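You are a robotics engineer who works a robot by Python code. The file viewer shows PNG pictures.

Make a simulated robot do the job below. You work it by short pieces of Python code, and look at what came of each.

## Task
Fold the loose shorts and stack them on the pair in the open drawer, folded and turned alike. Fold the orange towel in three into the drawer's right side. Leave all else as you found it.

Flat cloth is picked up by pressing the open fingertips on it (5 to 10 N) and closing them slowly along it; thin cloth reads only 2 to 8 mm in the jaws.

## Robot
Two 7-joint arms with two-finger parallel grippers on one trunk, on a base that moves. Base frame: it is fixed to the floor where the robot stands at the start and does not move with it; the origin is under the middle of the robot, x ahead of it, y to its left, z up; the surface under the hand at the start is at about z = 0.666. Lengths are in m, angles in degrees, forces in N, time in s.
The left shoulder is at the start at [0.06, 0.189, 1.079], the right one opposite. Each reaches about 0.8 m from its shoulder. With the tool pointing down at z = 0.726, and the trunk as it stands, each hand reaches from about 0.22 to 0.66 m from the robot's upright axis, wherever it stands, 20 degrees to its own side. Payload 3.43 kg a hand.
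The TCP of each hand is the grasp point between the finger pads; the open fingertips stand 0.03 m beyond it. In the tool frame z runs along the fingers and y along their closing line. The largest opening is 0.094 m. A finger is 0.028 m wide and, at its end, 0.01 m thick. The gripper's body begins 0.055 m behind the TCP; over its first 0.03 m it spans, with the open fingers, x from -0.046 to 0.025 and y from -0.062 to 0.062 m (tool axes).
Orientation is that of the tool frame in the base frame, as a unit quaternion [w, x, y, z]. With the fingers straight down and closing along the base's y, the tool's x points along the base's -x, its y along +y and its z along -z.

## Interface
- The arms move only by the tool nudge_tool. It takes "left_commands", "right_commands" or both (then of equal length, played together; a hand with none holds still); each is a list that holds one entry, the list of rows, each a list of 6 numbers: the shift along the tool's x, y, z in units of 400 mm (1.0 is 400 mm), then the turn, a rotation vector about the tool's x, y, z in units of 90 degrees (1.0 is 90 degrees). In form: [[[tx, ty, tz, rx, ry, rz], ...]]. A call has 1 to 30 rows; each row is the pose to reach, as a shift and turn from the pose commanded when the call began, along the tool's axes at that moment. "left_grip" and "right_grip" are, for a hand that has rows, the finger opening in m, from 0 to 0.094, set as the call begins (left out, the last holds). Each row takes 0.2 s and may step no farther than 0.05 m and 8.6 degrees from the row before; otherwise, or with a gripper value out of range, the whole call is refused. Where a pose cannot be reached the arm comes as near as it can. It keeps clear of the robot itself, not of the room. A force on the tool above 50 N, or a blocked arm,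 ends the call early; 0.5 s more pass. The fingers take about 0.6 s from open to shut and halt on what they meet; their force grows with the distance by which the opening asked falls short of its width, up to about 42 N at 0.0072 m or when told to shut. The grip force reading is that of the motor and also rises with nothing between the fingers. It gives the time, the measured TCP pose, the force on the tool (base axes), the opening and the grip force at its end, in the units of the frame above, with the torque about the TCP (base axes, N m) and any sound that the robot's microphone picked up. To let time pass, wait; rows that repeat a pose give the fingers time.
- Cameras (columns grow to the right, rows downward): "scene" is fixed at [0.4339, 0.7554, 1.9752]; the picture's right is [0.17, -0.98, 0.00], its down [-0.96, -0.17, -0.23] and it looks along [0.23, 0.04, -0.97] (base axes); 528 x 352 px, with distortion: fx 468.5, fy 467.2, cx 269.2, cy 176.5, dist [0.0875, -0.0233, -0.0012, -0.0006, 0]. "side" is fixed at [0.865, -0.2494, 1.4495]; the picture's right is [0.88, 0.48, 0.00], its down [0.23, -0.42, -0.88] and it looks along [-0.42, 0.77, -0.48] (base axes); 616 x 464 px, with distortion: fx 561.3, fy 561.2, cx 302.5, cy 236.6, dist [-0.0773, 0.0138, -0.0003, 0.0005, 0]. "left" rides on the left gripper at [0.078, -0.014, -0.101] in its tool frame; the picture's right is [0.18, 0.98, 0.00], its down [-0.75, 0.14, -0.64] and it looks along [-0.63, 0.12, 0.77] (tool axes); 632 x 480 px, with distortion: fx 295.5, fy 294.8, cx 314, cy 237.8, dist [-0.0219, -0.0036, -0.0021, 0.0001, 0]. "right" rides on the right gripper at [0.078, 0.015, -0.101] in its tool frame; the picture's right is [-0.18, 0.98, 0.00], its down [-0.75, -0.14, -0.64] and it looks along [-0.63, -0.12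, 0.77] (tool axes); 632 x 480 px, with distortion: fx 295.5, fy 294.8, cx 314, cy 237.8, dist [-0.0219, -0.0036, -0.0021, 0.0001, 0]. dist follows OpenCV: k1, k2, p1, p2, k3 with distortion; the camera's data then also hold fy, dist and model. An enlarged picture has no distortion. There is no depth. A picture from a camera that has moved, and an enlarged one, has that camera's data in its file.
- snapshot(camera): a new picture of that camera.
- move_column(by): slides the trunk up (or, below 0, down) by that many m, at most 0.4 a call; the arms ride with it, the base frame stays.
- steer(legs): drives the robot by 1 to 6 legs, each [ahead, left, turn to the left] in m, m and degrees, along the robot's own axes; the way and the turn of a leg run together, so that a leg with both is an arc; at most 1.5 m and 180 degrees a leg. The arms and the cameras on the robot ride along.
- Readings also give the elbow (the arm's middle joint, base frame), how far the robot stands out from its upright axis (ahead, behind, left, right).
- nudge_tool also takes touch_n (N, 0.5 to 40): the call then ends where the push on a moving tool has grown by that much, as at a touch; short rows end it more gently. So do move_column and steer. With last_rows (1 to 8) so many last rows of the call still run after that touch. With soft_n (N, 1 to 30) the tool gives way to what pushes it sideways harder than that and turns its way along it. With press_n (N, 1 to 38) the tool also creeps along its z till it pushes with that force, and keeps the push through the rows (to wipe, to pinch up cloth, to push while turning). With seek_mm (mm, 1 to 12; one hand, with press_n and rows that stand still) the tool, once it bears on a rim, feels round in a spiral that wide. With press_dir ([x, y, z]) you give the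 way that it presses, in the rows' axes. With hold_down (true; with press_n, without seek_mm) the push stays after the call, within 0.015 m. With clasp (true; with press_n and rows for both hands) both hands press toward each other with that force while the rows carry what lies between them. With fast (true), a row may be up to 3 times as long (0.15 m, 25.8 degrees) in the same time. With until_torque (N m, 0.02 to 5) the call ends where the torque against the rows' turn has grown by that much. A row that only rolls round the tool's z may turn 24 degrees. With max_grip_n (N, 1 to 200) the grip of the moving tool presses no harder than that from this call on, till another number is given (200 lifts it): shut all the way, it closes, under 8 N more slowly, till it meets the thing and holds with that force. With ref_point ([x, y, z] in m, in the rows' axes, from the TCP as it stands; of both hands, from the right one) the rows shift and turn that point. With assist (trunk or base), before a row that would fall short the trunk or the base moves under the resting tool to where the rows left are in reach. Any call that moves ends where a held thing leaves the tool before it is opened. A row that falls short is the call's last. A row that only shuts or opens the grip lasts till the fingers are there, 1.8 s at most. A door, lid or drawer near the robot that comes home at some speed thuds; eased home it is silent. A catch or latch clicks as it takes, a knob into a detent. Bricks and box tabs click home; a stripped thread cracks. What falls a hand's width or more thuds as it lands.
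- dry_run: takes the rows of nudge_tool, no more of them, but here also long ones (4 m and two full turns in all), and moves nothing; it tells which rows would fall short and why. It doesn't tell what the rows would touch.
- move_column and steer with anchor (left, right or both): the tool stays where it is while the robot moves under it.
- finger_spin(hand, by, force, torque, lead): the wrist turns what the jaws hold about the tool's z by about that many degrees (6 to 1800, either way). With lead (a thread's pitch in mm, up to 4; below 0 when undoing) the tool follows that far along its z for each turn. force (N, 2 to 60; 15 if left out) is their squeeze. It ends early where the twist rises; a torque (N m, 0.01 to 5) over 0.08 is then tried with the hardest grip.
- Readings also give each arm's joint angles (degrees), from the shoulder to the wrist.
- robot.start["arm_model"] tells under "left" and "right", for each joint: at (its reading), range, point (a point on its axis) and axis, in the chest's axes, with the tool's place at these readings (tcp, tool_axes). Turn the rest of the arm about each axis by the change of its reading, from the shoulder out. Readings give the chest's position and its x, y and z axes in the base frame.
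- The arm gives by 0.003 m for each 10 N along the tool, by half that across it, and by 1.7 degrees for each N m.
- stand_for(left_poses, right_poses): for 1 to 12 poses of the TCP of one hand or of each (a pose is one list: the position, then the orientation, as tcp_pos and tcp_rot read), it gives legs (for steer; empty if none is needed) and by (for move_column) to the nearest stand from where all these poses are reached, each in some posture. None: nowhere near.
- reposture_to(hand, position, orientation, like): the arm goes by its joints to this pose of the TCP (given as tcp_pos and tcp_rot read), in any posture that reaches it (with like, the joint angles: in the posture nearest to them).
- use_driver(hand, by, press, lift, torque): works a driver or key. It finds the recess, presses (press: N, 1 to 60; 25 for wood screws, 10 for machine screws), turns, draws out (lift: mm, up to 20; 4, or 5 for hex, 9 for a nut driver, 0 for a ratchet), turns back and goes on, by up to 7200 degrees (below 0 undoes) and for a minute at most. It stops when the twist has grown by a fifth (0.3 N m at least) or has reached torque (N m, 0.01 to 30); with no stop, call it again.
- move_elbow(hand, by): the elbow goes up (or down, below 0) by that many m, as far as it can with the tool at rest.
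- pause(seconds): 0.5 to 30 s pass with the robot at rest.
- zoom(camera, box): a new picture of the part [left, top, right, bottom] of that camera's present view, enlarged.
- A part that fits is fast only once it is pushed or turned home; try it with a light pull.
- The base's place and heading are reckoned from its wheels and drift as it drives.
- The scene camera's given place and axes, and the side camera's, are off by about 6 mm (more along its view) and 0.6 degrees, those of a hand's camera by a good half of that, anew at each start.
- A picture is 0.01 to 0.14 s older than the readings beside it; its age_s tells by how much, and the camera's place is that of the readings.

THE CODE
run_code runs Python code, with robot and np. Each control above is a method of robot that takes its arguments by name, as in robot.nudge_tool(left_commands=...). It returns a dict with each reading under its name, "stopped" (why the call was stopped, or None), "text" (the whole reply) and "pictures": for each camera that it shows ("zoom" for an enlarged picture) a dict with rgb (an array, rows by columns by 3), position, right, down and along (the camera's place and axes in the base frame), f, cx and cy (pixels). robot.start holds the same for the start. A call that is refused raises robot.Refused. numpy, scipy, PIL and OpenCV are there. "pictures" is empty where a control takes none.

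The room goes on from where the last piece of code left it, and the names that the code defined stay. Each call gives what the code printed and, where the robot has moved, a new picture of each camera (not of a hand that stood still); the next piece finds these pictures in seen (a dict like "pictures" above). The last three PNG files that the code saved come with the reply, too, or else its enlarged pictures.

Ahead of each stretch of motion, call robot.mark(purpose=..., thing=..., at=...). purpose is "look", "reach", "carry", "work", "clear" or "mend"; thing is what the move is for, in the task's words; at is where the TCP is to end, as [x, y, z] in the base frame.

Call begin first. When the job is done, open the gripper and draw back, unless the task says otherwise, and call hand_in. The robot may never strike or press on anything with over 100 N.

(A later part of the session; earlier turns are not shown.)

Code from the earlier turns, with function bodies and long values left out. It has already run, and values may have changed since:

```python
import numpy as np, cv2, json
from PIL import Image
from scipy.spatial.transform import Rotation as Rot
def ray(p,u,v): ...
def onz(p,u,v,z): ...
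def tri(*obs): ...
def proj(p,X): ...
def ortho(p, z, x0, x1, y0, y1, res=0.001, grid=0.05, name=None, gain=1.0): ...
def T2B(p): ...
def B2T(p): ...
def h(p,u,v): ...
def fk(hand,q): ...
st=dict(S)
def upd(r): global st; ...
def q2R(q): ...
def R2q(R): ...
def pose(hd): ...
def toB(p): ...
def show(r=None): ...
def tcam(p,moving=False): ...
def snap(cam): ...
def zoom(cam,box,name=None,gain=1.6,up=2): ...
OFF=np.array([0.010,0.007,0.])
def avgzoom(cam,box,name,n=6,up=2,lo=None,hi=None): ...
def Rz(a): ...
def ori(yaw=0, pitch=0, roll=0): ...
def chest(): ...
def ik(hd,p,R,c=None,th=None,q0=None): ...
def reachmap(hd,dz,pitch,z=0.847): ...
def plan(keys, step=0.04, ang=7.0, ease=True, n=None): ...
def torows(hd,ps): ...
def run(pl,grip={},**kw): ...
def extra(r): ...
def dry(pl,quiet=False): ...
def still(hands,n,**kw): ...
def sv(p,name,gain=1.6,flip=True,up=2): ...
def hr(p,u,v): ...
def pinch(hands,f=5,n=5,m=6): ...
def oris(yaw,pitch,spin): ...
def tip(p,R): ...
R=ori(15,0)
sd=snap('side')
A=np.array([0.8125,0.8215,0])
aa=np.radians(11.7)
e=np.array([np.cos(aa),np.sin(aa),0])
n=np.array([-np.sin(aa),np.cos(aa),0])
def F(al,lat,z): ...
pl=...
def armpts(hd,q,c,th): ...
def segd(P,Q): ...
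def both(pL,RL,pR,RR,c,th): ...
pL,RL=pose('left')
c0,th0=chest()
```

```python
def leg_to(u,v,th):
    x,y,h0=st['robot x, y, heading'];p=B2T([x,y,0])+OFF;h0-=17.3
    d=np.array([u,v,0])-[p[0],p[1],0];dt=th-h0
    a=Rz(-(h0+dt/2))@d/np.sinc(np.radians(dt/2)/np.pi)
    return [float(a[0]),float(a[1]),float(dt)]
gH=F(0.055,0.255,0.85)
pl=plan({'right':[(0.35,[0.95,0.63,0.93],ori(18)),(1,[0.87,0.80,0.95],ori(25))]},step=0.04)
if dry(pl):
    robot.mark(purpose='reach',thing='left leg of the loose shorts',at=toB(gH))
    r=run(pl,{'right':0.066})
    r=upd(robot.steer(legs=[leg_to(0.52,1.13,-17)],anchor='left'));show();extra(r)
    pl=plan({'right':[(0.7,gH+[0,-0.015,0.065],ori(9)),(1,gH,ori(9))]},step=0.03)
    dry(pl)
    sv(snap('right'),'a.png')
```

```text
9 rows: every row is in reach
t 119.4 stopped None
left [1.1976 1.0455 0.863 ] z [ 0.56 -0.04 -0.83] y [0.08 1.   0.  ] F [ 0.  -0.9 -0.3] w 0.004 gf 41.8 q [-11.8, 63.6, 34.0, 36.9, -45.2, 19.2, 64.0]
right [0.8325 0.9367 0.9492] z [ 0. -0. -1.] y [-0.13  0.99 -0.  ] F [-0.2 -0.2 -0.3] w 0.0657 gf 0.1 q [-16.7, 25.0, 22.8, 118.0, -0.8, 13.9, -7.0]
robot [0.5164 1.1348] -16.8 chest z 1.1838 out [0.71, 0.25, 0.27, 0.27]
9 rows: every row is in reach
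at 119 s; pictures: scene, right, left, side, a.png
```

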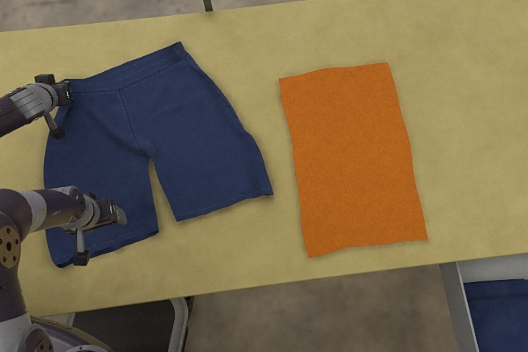

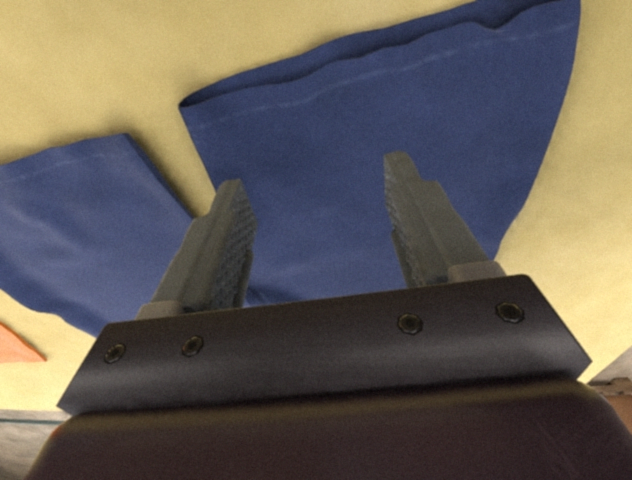

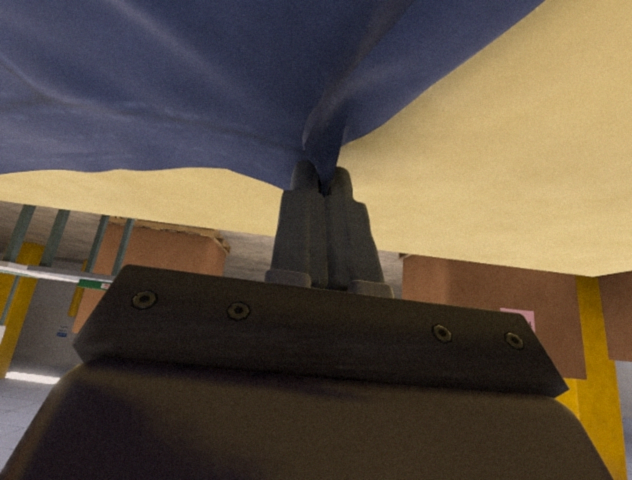

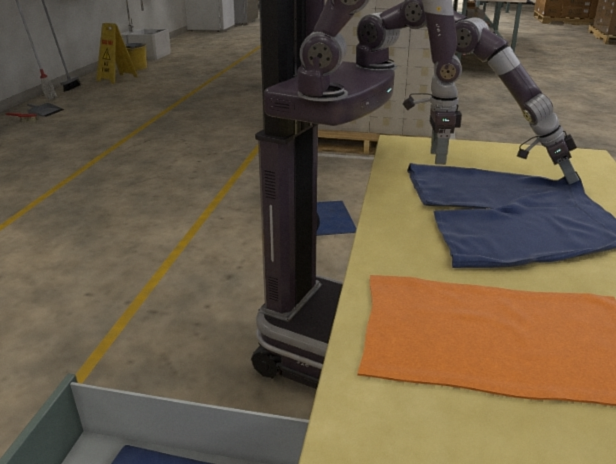

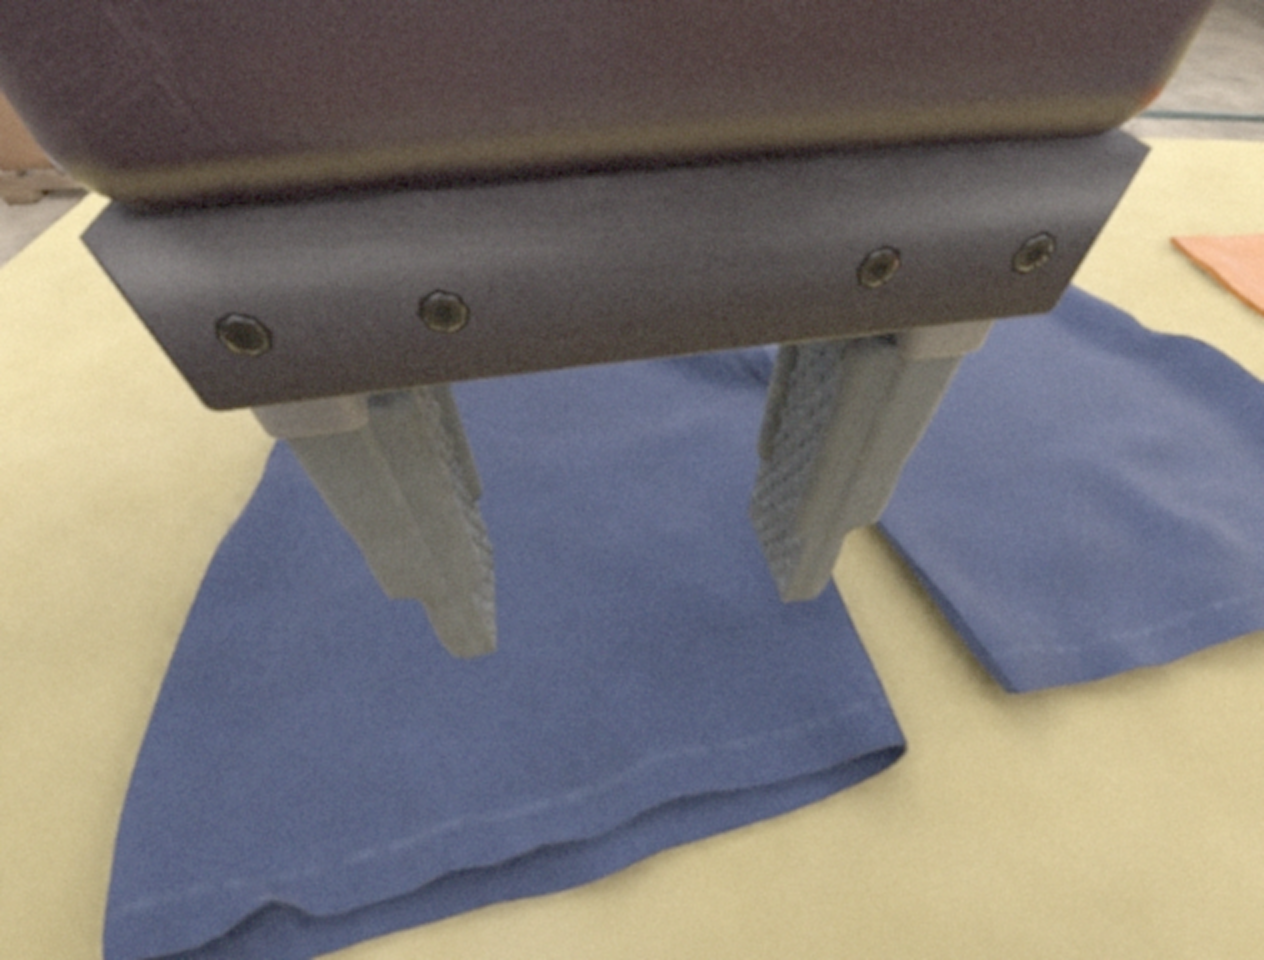

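```python
Rr=snap('right');sc=snap('scene')
print(onz(Rr,179,106,0.823),onz(sc,159.3,233,0.823))
print(onz(Rr,128,133,0.82),onz(sc,176.5,221.5,0.82))
print(onz(Rr,46,360,0.82),onz(sc,279,79,0.82))
for uv in [(579,5),(570,75),(545,160)]:
    q=onz(Rr,*uv,0.832);print(q,(q-A)@e,(q-A)@n)
ortho(sc,0.822,0.62,1.35,0.45,1.25,res=0.0008,name='b.png',gain=1.6);None
```

```text
[0.8128 0.8383 0.823 ] [0.8063 0.8416 0.823 ]
[0.8311 0.7893 0.82  ] [0.8296 0.7985 0.82  ]
[1.1886 0.4765 0.82  ] [1.1761 0.4973 0.82  ]
[0.7648 1.0971 0.832 ] 0.009160140363191295 0.2795304068815703
[0.8032 1.1094 0.832 ] 0.04930841982365166 0.2838324009541115
[0.865  1.1192 0.832 ] 0.111812232039029 0.28083588191832637
at 119 s; pictures: b.png
```

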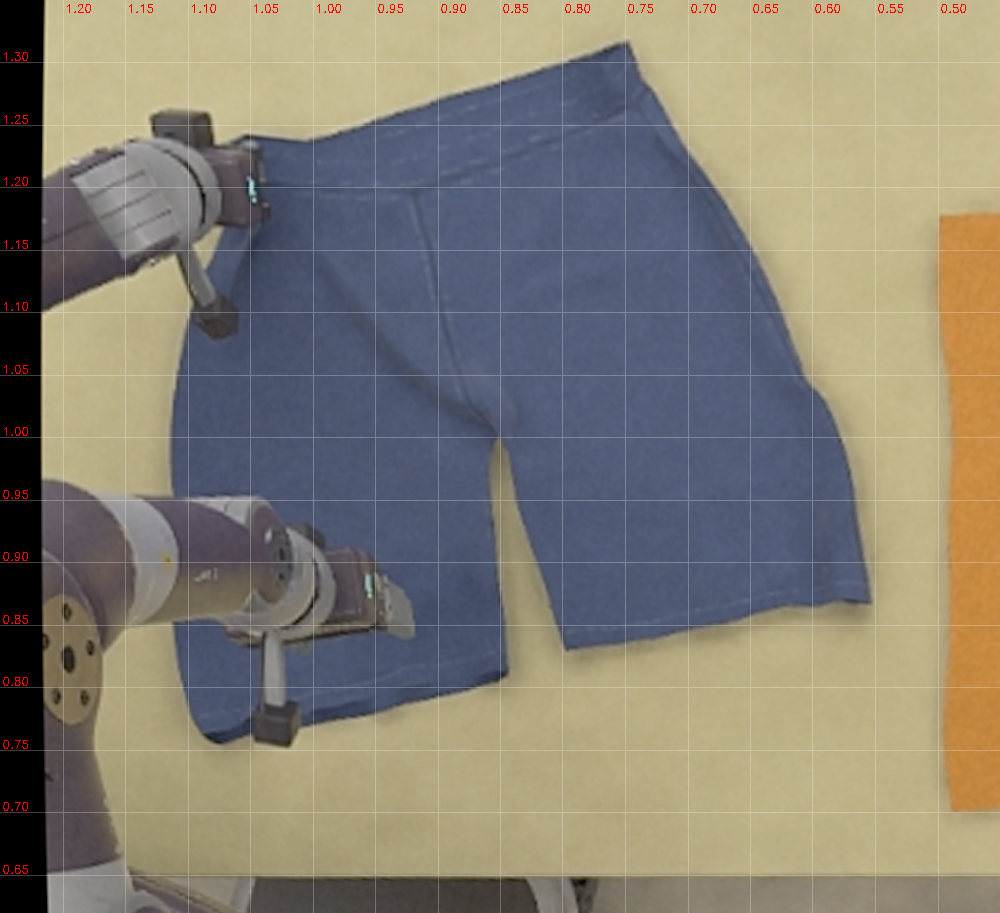

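```python
gH=F(0.055,0.261,0.851)
pl=plan({'right':[(0.7,gH+[0,-0.012,0.06],ori(10)),(1,gH,ori(10))]},step=0.03)
if dry(pl):
    r=run(pl)
    pinch(['right'],f=5,n=4,m=7)
```

```text
10 rows: every row is in reach
pressed [('right', array([0.8141, 1.0888, 0.8508]), 4.2)]
t 125.3 stopped None
left [1.1976 1.0458 0.863 ] z [ 0.56 -0.04 -0.83] y [0.08 1.   0.  ] F [ 0.  -0.3 -0.3] w 0.004 gf 41.9 q [-11.8, 63.7, 33.9, 37.0, -45.2, 19.2, 64.0]
right [0.8138 1.0885 0.851 ] z [ 0.  0. -1.] y [-0.18  0.98  0.  ] F [ 1.8 -1.4  5. ] w 0.0072 gf 27.1 q [-44.2, 42.3, 27.7, 105.2, 0.1, 4.4, 17.2]
robot [0.5164 1.1347] -16.8 chest z 1.1839 out [0.71, 0.25, 0.27, 0.28]
  > right joints allow a turn about the tool's z of: [190.0, -190.0]
at 125 s; pictures: scene, right, side
```

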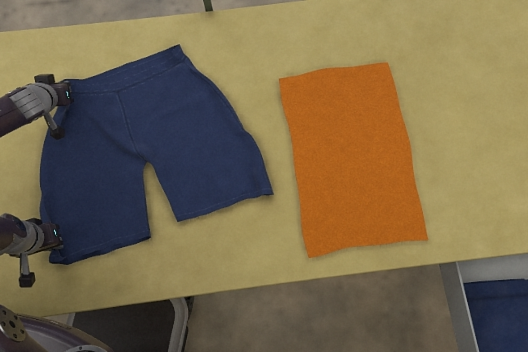

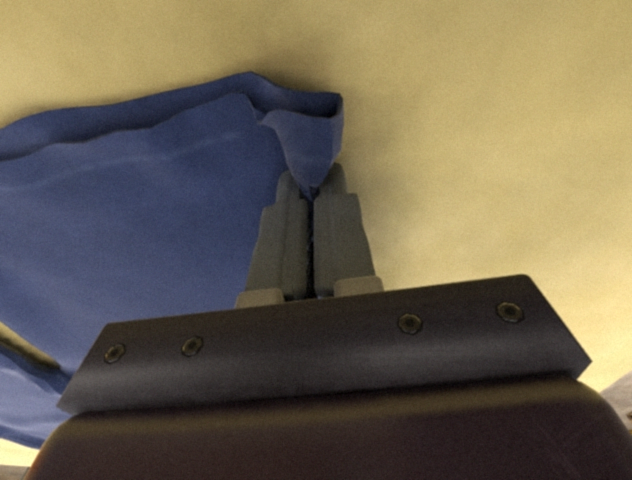

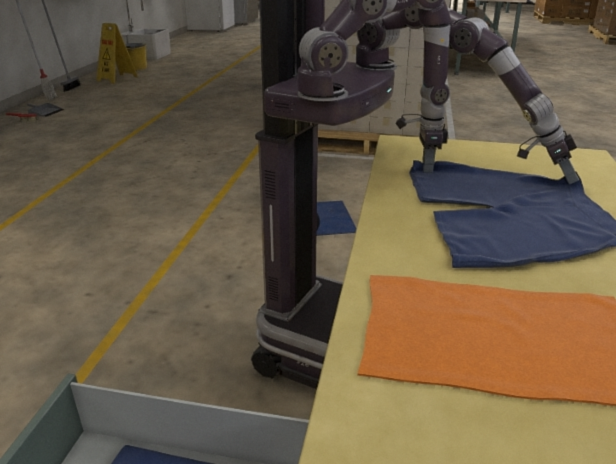

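```python
ortho(snap('scene'),0.822,0.62,1.35,0.45,1.25,res=0.0008,name='b.png',gain=1.6)
RL1=ori(-4,42);RR1=ori(8,0)
pl=plan({'left':[(0.45,tip(F(0.436,0.12,0.875),RL1),ori(-4,38)),(1,tip(F(0.438,0.075,0.92),RL1),RL1)],
         'right':[(0.45,F(0.055,0.215,0.945),ori(9)),(1,F(0.056,0.13,1.035),RR1)]},step=0.03)
if dry(pl):
    robot.mark(purpose='work',thing='loose shorts',at=toB([0.913,0.617,0.86]))
    r=run(pl);show();extra(r)
```

```text
10 rows: every row is in reach
t 127.8 stopped None
left [1.2054 0.9843 0.9416] z [ 0.67 -0.05 -0.74] y [0.07 1.   0.  ] F [-0.5 -0.2 -0.7] w 0.004 gf 42.3 q [-18.2, 57.8, 36.5, 30.8, -51.4, 26.3, 72.3]
right [0.8411 0.9592 1.0337] z [ 0.  0. -1.] y [-0.14  0.99  0.  ] F [ 0.5 -0.1 -0.8] w 0.007 gf 26.0 q [-20.8, 14.3, 16.8, 118.5, 0.0, 30.2, -3.9]
robot [0.5164 1.1347] -16.8 chest z 1.1841 out [0.74, 0.25, 0.27, 0.27]
  > left joints allow a turn about the tool's z of: [260.0, -110.0]
  > right joints allow a turn about the tool's z of: [170.0, -160.0]
at 128 s; pictures: scene, right, left, side, b.png
```

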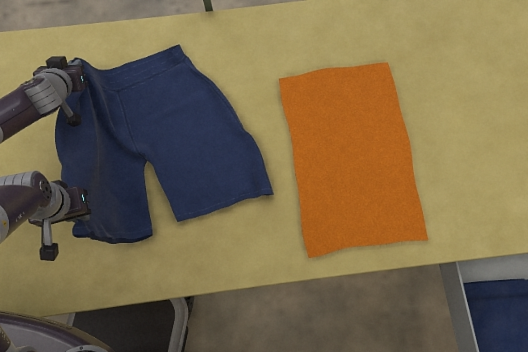

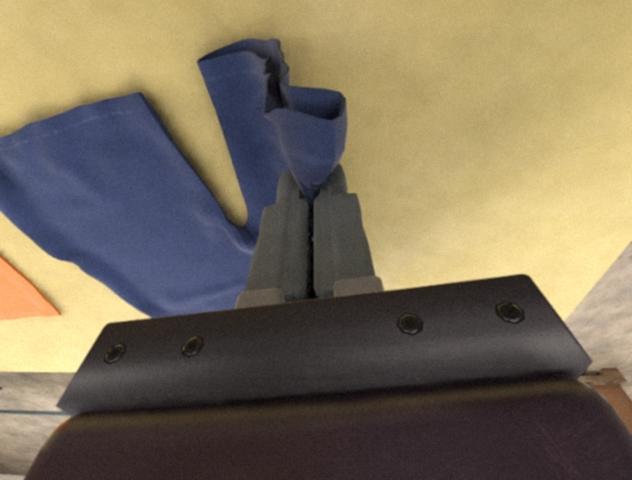

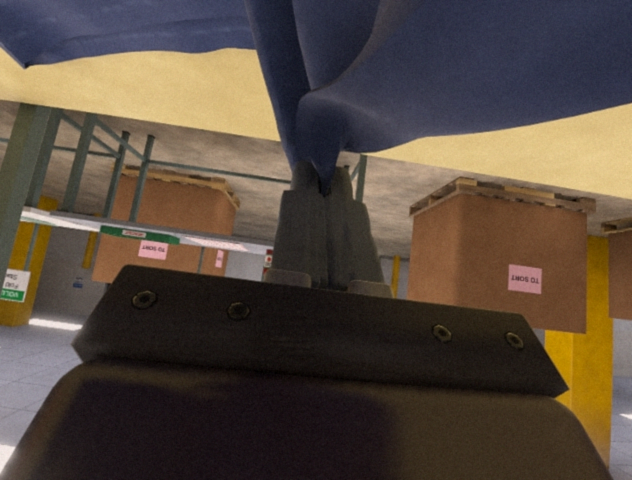

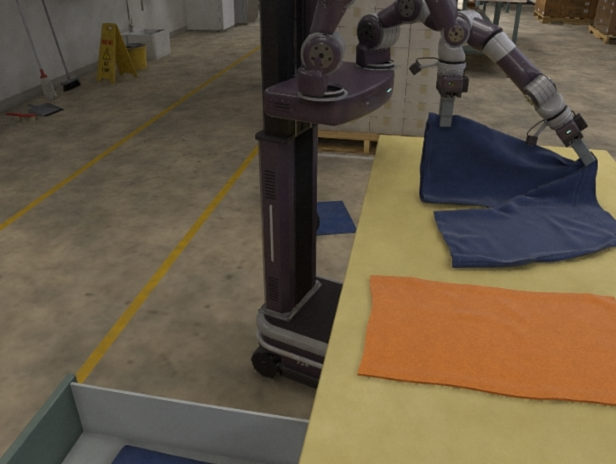

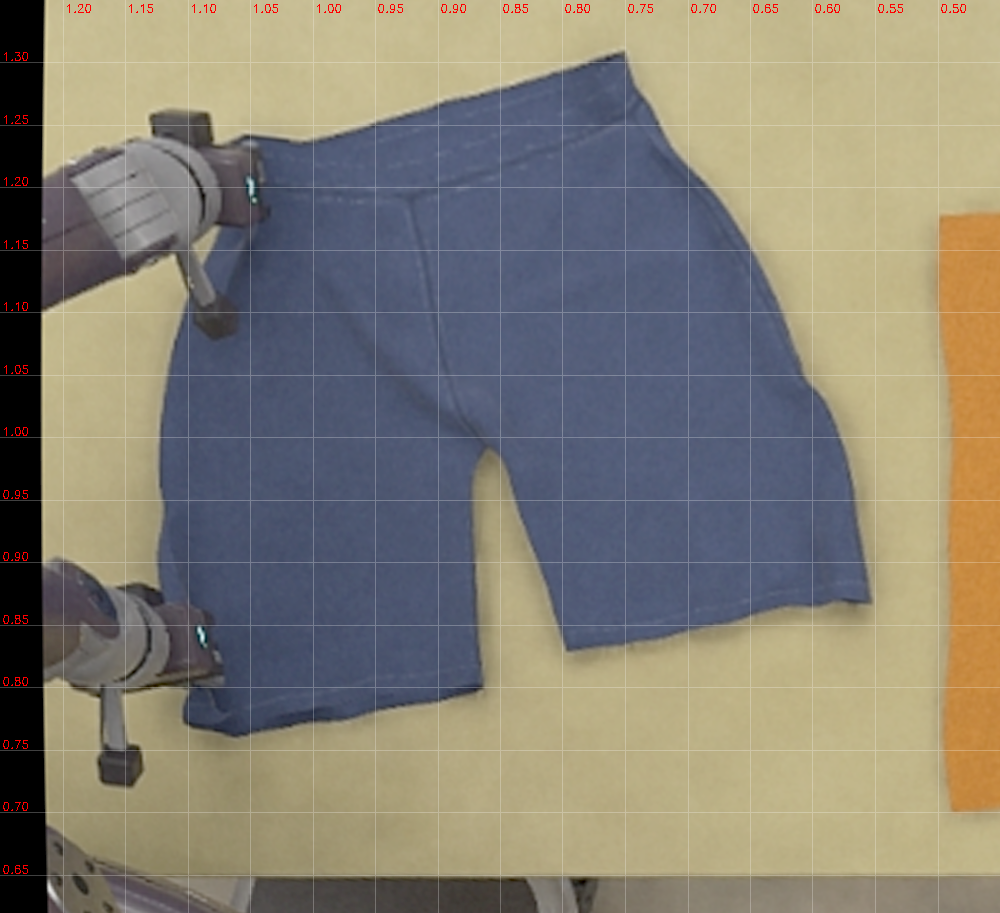

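```python
pL,RL=pose('left');tL=pL+0.03*RL[:,2]
x,y,h0=st['robot x, y, heading'];b=B2T([x,y,0])+OFF
bn=F(0.44,-0.05,0)+Rz(17)@(b-[tL[0],tL[1],0])
print(bn)
r=upd(robot.steer(legs=[leg_to(bn[0],bn[1],h0-17.3+17)]));show();extra(r)
za=avgzoom('side',[380,60,616,290],'a.png',n=1)
```

```text
[0.531  0.7996 0.    ]
t 131.5 stopped None
left [1.2317 0.8578 0.9425] z [ 0.65  0.15 -0.74] y [-0.22  0.98  0.  ] F [-0.2 -0.4 -0.5] w 0.0039 gf 42.7 q [-18.1, 57.6, 36.6, 30.9, -51.4, 26.2, 72.3]
right [0.8902 0.7286 1.0331] z [ 0.  0. -1.] y [-0.42  0.91  0.  ] F [ 0.6 -0.1 -0.9] w 0.0064 gf 23.5 q [-20.9, 14.4, 16.9, 118.5, -0.2, 30.2, -3.6]
robot [0.5318 0.8126] 0.09999999999999787 chest z 1.1839 out [0.74, 0.25, 0.27, 0.27]
at 132 s; pictures: scene, right, left, side, a.png
```

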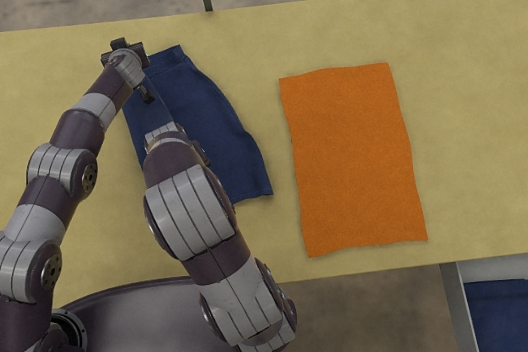

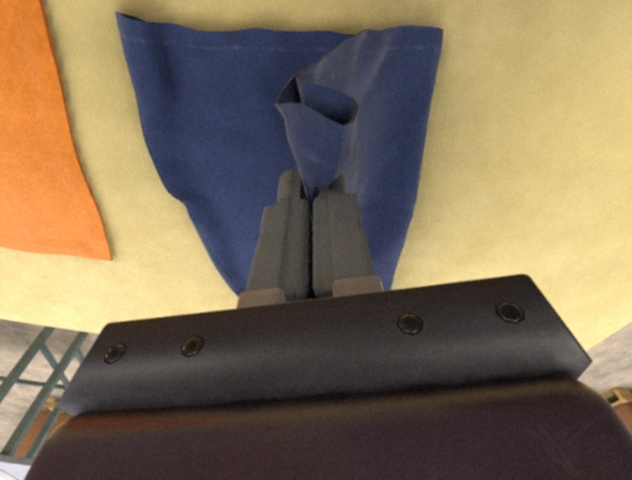

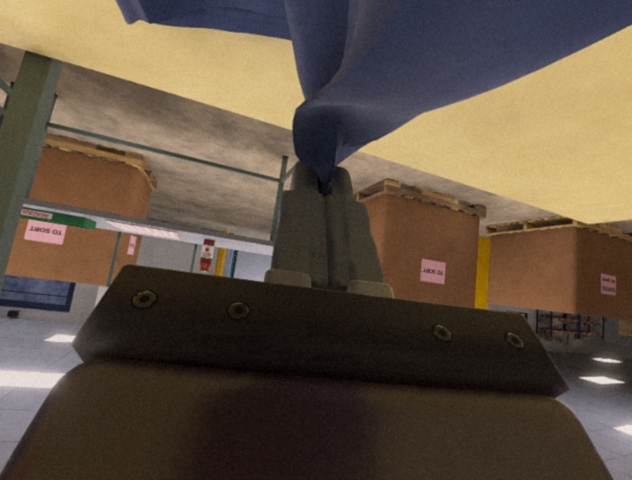

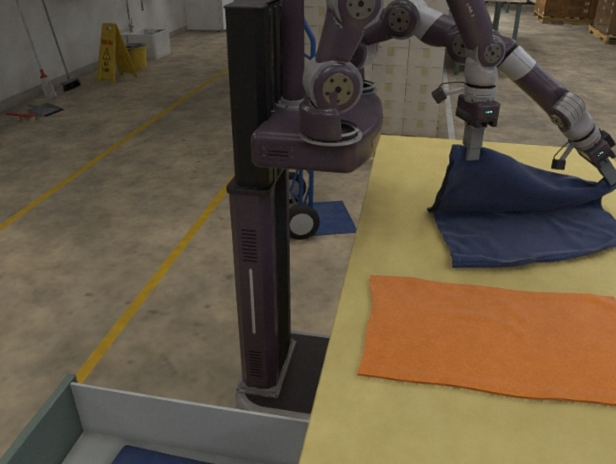

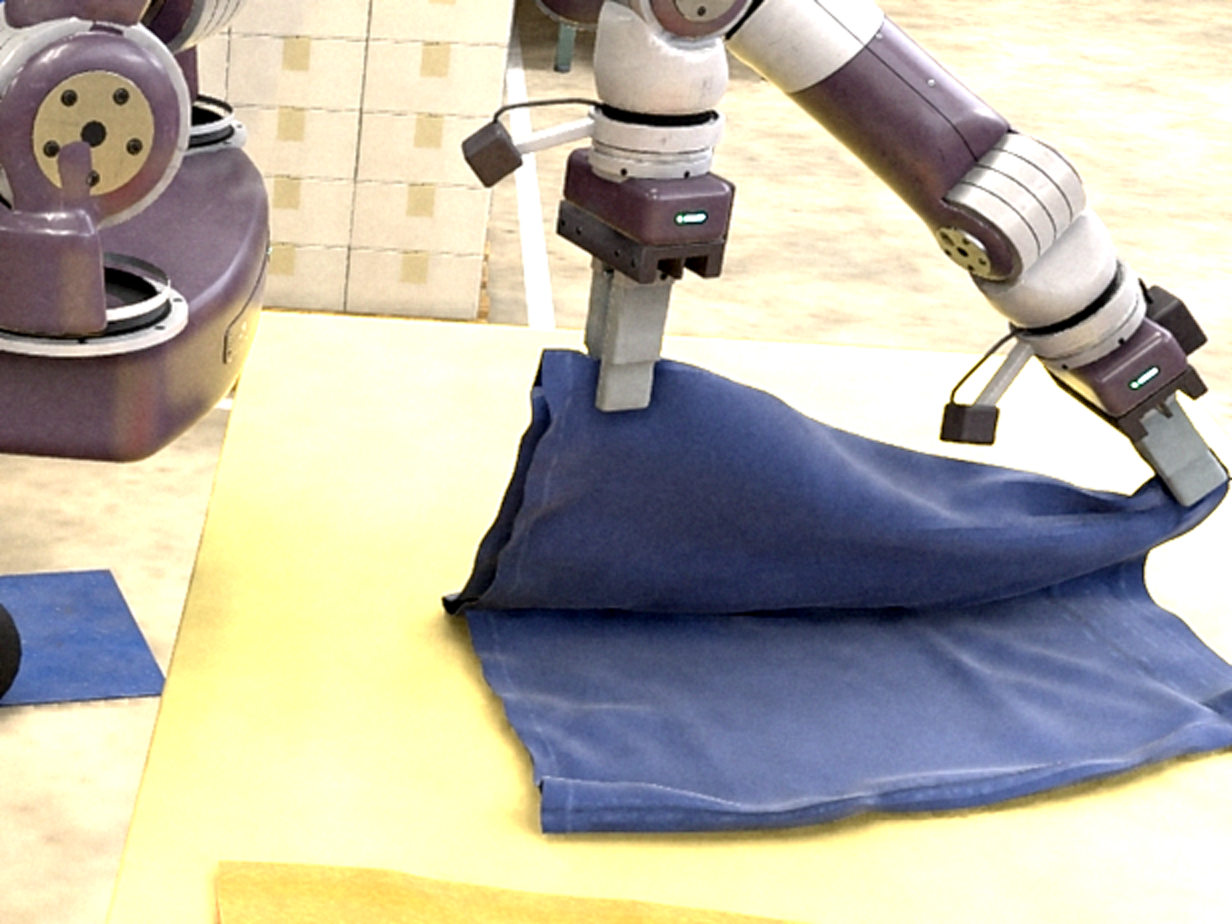

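```python
Rr=snap('right');L=snap('left');sc=snap('scene')
print('H1',onz(Rr,117,13,0.825),onz(sc,273,195,0.825))
print('inner2',onz(Rr,443,29,0.83))
print('W1',onz(L,128,24,0.83),onz(sc,180,44.5,0.83),tri((L,128,24),(sc,180,44.5)))
def orir(yaw,pitch,side):  # side>0: fingers point to the left
    return Rz(yaw)@Rot.from_euler('x',side,degrees=True).as_matrix()@ori(0,pitch)
RR2=orir(14,0,25);RL2=ori(10,44)
print(RR2[:,2])
tR=np.array([0.916,0.612,0.842]);tL=np.array([1.272,0.797,0.842])
pl=plan({'left':[(0.5,tip([1.265,0.818,0.89],RL2),RL2),(1,tip(tL,RL2),RL2)],
         'right':[(0.5,tip([0.908,0.65,0.925],orir(18,0,14)),orir(18,0,14)),(1,tip(tR,RR2),RR2)]},step=0.025)
dry(pl)
```

```text
H1 [0.8637 0.5514 0.825 ] [0.8646 0.5538 0.825 ]
inner2 [0.809  0.8225 0.83  ]
W1 [1.2981 0.7506 0.83  ] [1.302  0.7473 0.83  ] (array([1.3051, 0.7481, 0.8248]), [0.0001, 0.0001])
[-0.1022  0.4101 -0.9063]
11 rows: every row is in reach
at 132 s; pictures: scene, side
```

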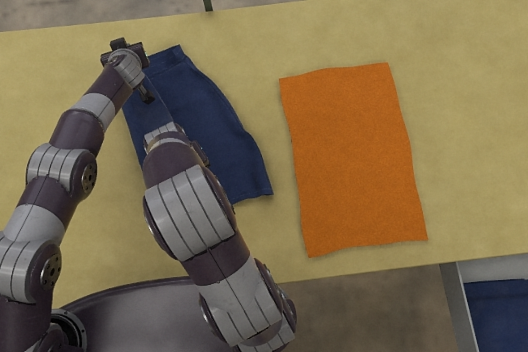

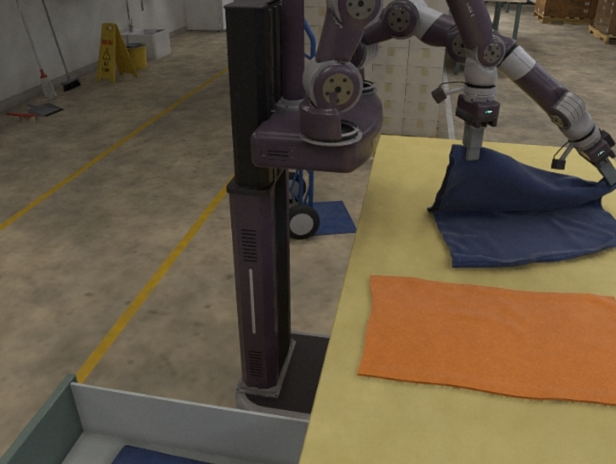

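```python
r=run(pl);show();extra(r)
za=avgzoom('side',[400,130,616,292],'a.png',n=1)
a=snap('left');b=snap('right')
im=np.concatenate([a['rgb'][::-1,::-1][160:],b['rgb'][::-1,::-1][160:]],1)
Image.fromarray(np.clip(255*(im/255.)**(1/1.8),0,255).astype(np.uint8)).save('c.png')
```

```text
t 135.0 stopped None
left [1.252  0.7931 0.8634] z [ 0.68  0.12 -0.72] y [-0.18  0.98  0.  ] F [ 0.  -0.3  0.3] w 0.0039 gf 41.9 q [-23.4, 97.2, 3.2, 16.1, -45.1, 33.1, 65.6]
right [0.9184 0.5993 0.869 ] z [-0.1   0.41 -0.91] y [-0.22  0.88  0.42] F [ 0.3 -0.1 -0.3] w 0.0063 gf 23.0 q [16.2, 41.8, 32.2, 93.5, 42.6, 32.9, -70.4]
robot [0.5317 0.8126] 0.09999999999999787 chest z 1.1839 out [0.76, 0.25, 0.27, 0.35]
  > left joints allow a turn about the tool's z of: [240.0, -110.0]
  > right joints allow a turn about the tool's z of: [240.0, -110.0]
at 135 s; pictures: scene, right, left, side, a.png, c.png
```

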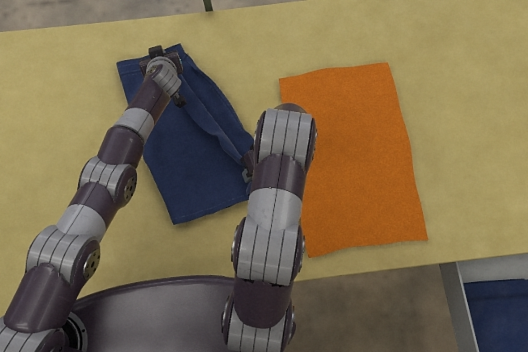

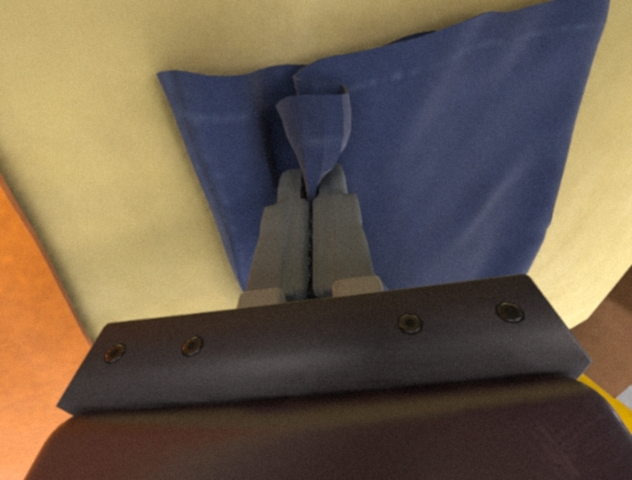

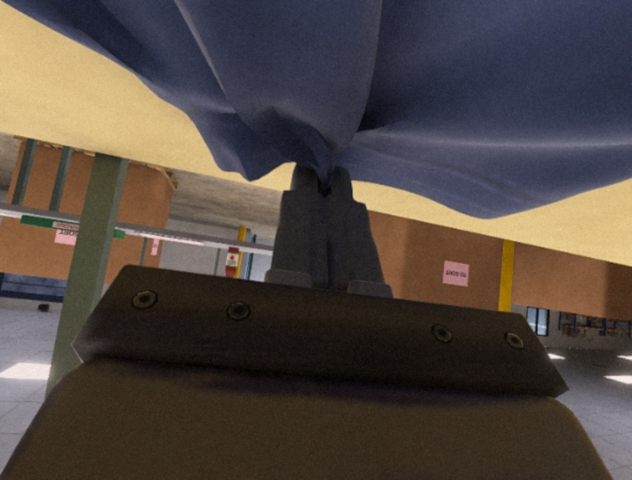

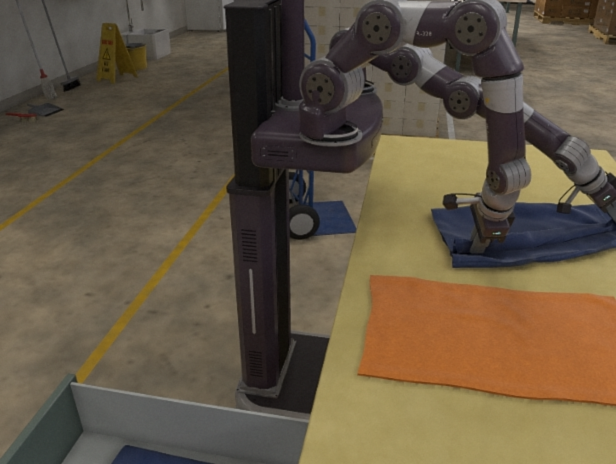

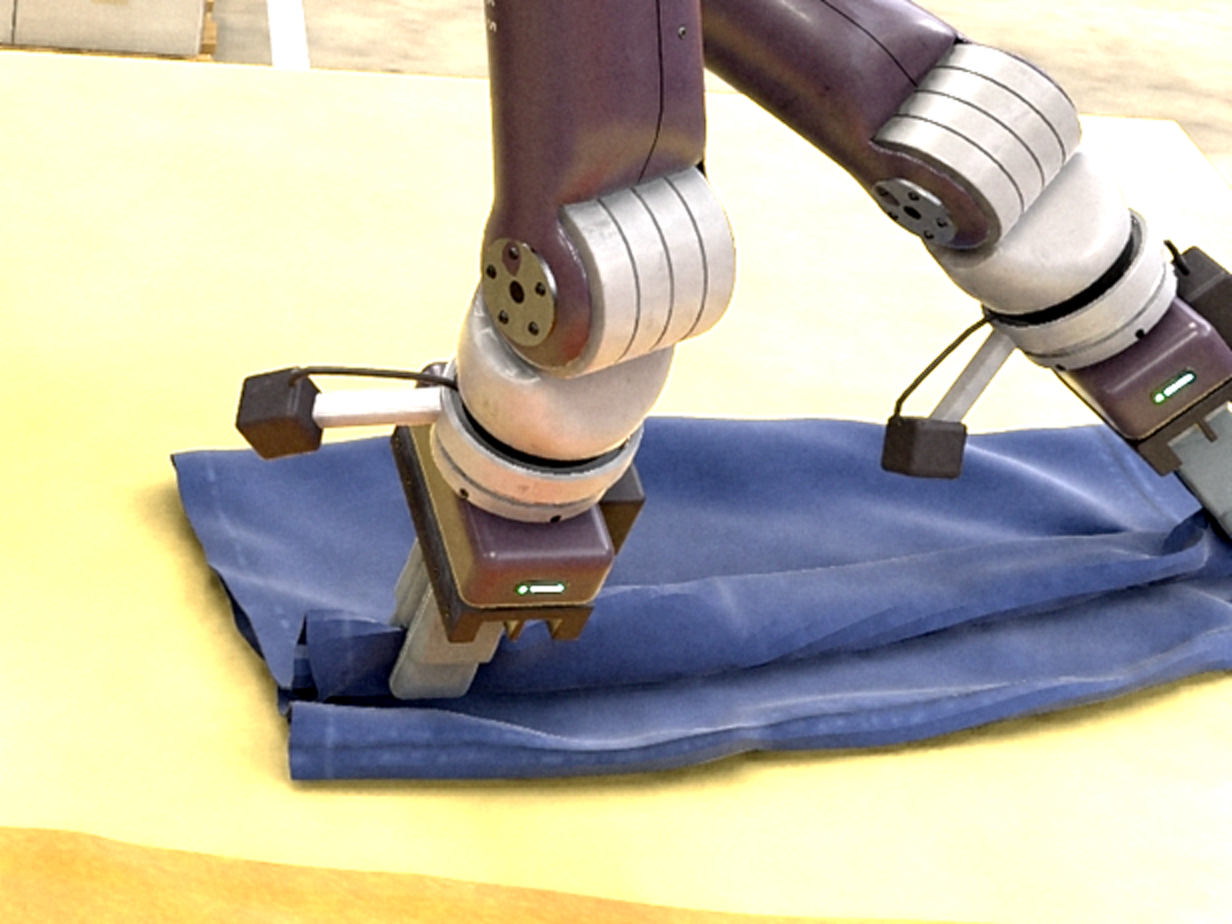

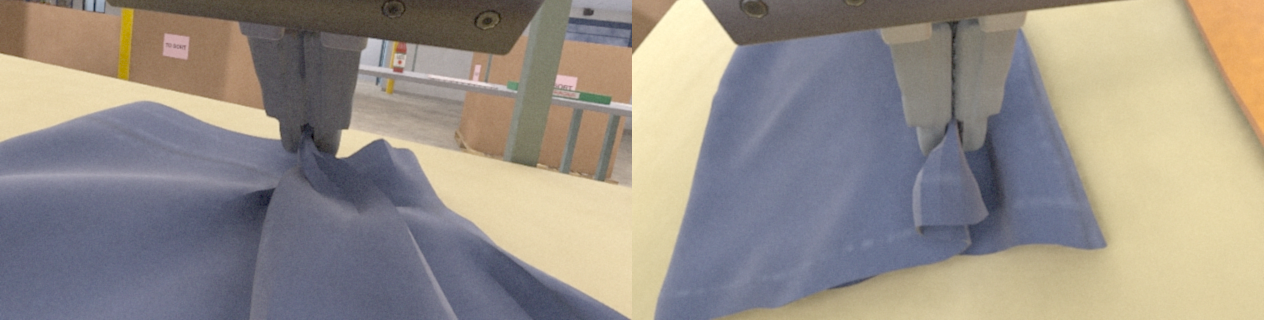

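```python
RLa=ori(4,47);RLb=ori(-8,50)
pl=plan({'left':[(0.2,tip([1.272,0.793,0.843],RL2),RL2),(0.65,tip([1.277,0.735,0.85],RLb),RLb),(1,tip([1.23,0.725,0.93],RLb),ori(-12,44))],
         'right':[(0.2,tip([0.917,0.607,0.845],RR2),RR2),(0.65,tip([0.932,0.54,0.848],orir(14,0,5)),orir(14,0,5)),(1,[0.93,0.53,0.96],ori(14))]},step=0.02)
if dry(pl):
    robot.mark(purpose='clear',thing='loose shorts',at=toB([0.93,0.53,0.96]))
    r=run(pl,{'left':0.035,'right':0.035});show();extra(r)
    za=avgzoom('side',[400,130,616,292],'a.png',n=1)
    ortho(snap('scene'),0.826,0.70,1.40,0.40,1.05,res=0.0007,name='b.png',gain=1.6)
```

```text
16 rows: every row is in reach
t 138.8 stopped None
left [1.2056 0.7284 0.9494] z [ 0.68 -0.15 -0.72] y [ 0.21  0.98 -0.  ] F [ 0.1 -0.1 -0.1] w 0.0349 gf 0.0 q [-26.3, 57.2, 33.1, 37.3, -48.0, 13.5, 57.7]
right [0.9301 0.5312 0.9604] z [-0.   -0.01 -1.  ] y [-0.24  0.97 -0.  ] F [ 0.3 -0.2 -0.1] w 0.0353 gf 0.0 q [13.8, 26.8, 22.1, 109.0, -1.2, 22.1, -26.6]
robot [0.5317 0.8126] 0.09999999999999787 chest z 1.1839 out [0.71, 0.25, 0.28, 0.33]
  > left joints allow a turn about the tool's z of: [260.0, -140.0]
  > right joints allow a turn about the tool's z of: [200.0, -140.0]
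at 139 s; pictures: scene, right, left, side, a.png, b.png
```

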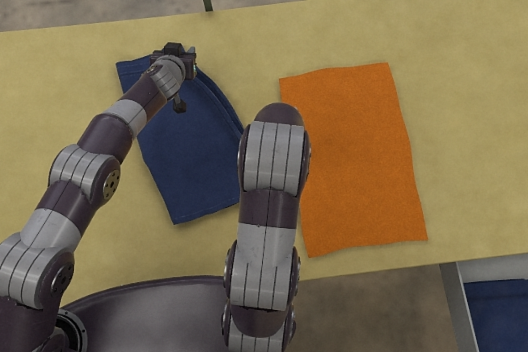

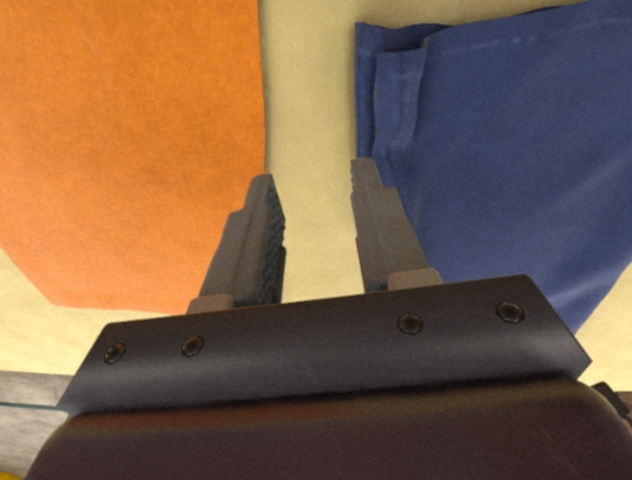

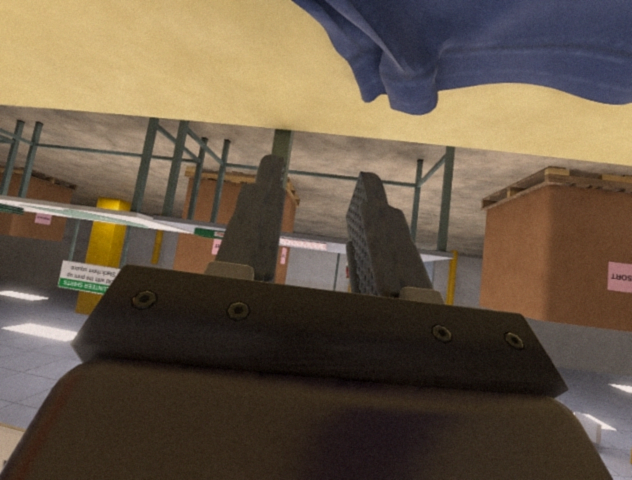

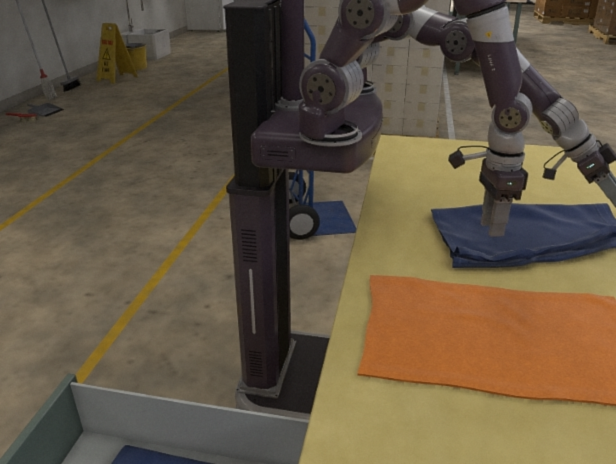

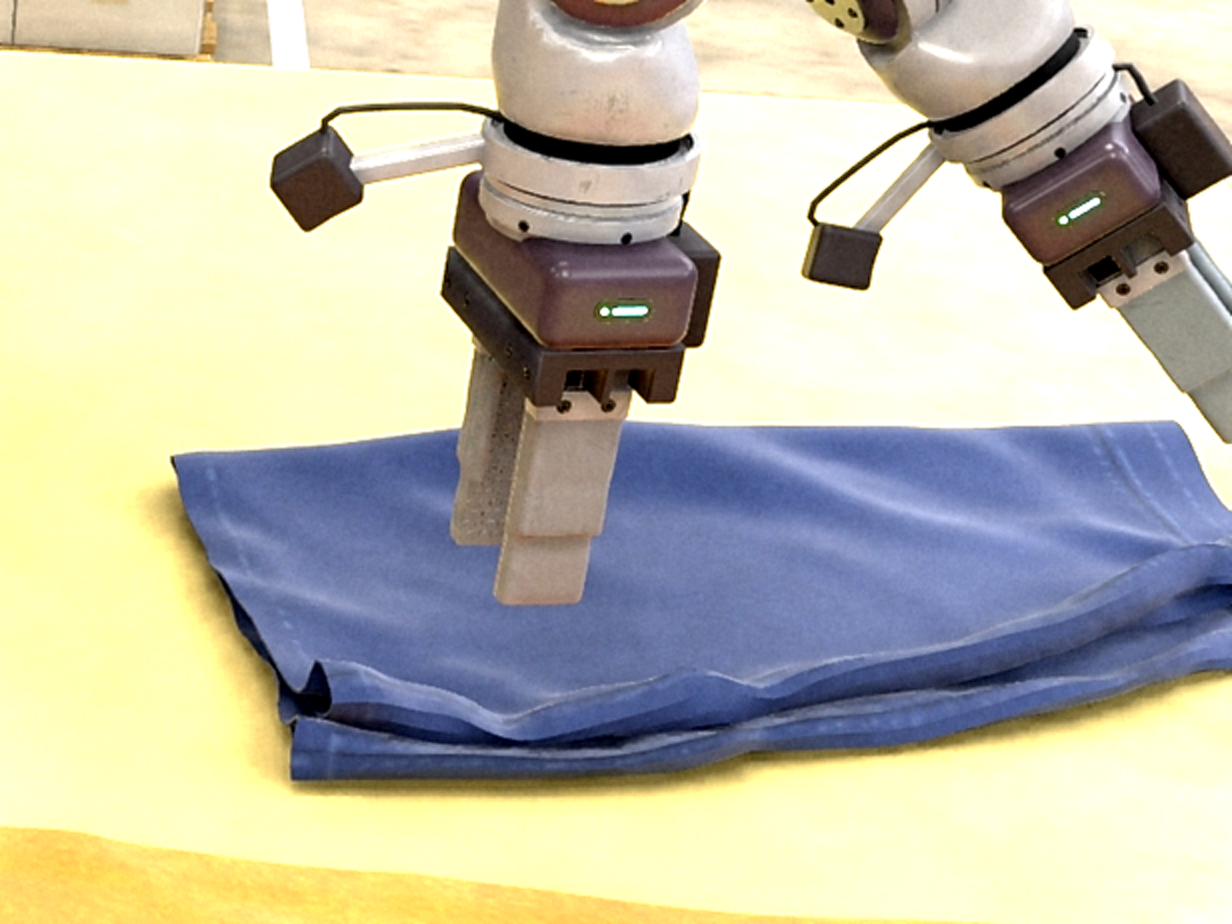

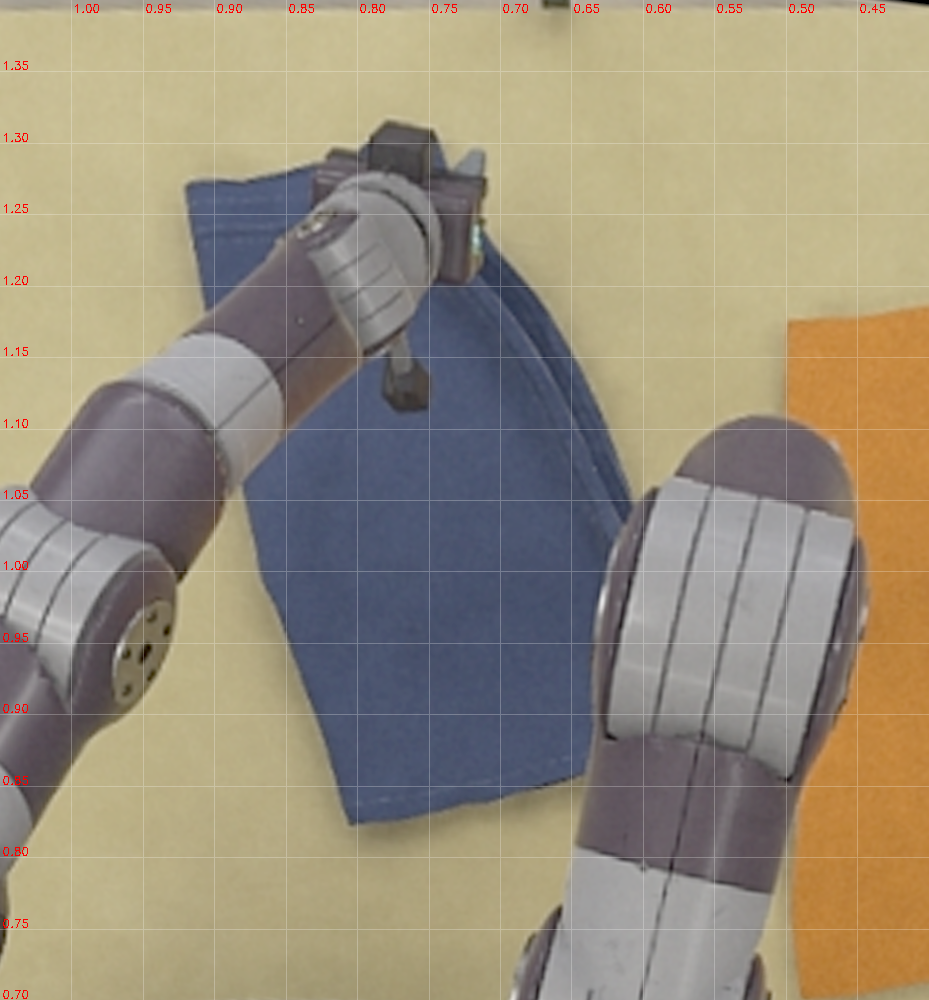

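```python
zr=avgzoom('right',[330,0,510,160],'a.png',n=3);Image.open('a.png').rotate(180).save('a.png')
zl=avgzoom('left',[280,0,520,130],'b.png',n=3);Image.open('b.png').rotate(180).save('b.png')
zs_=avgzoom('side',[435,225,505,277],'c.png',n=3)
```

```text
at 139 s; pictures: a.png, b.png, c.png
```

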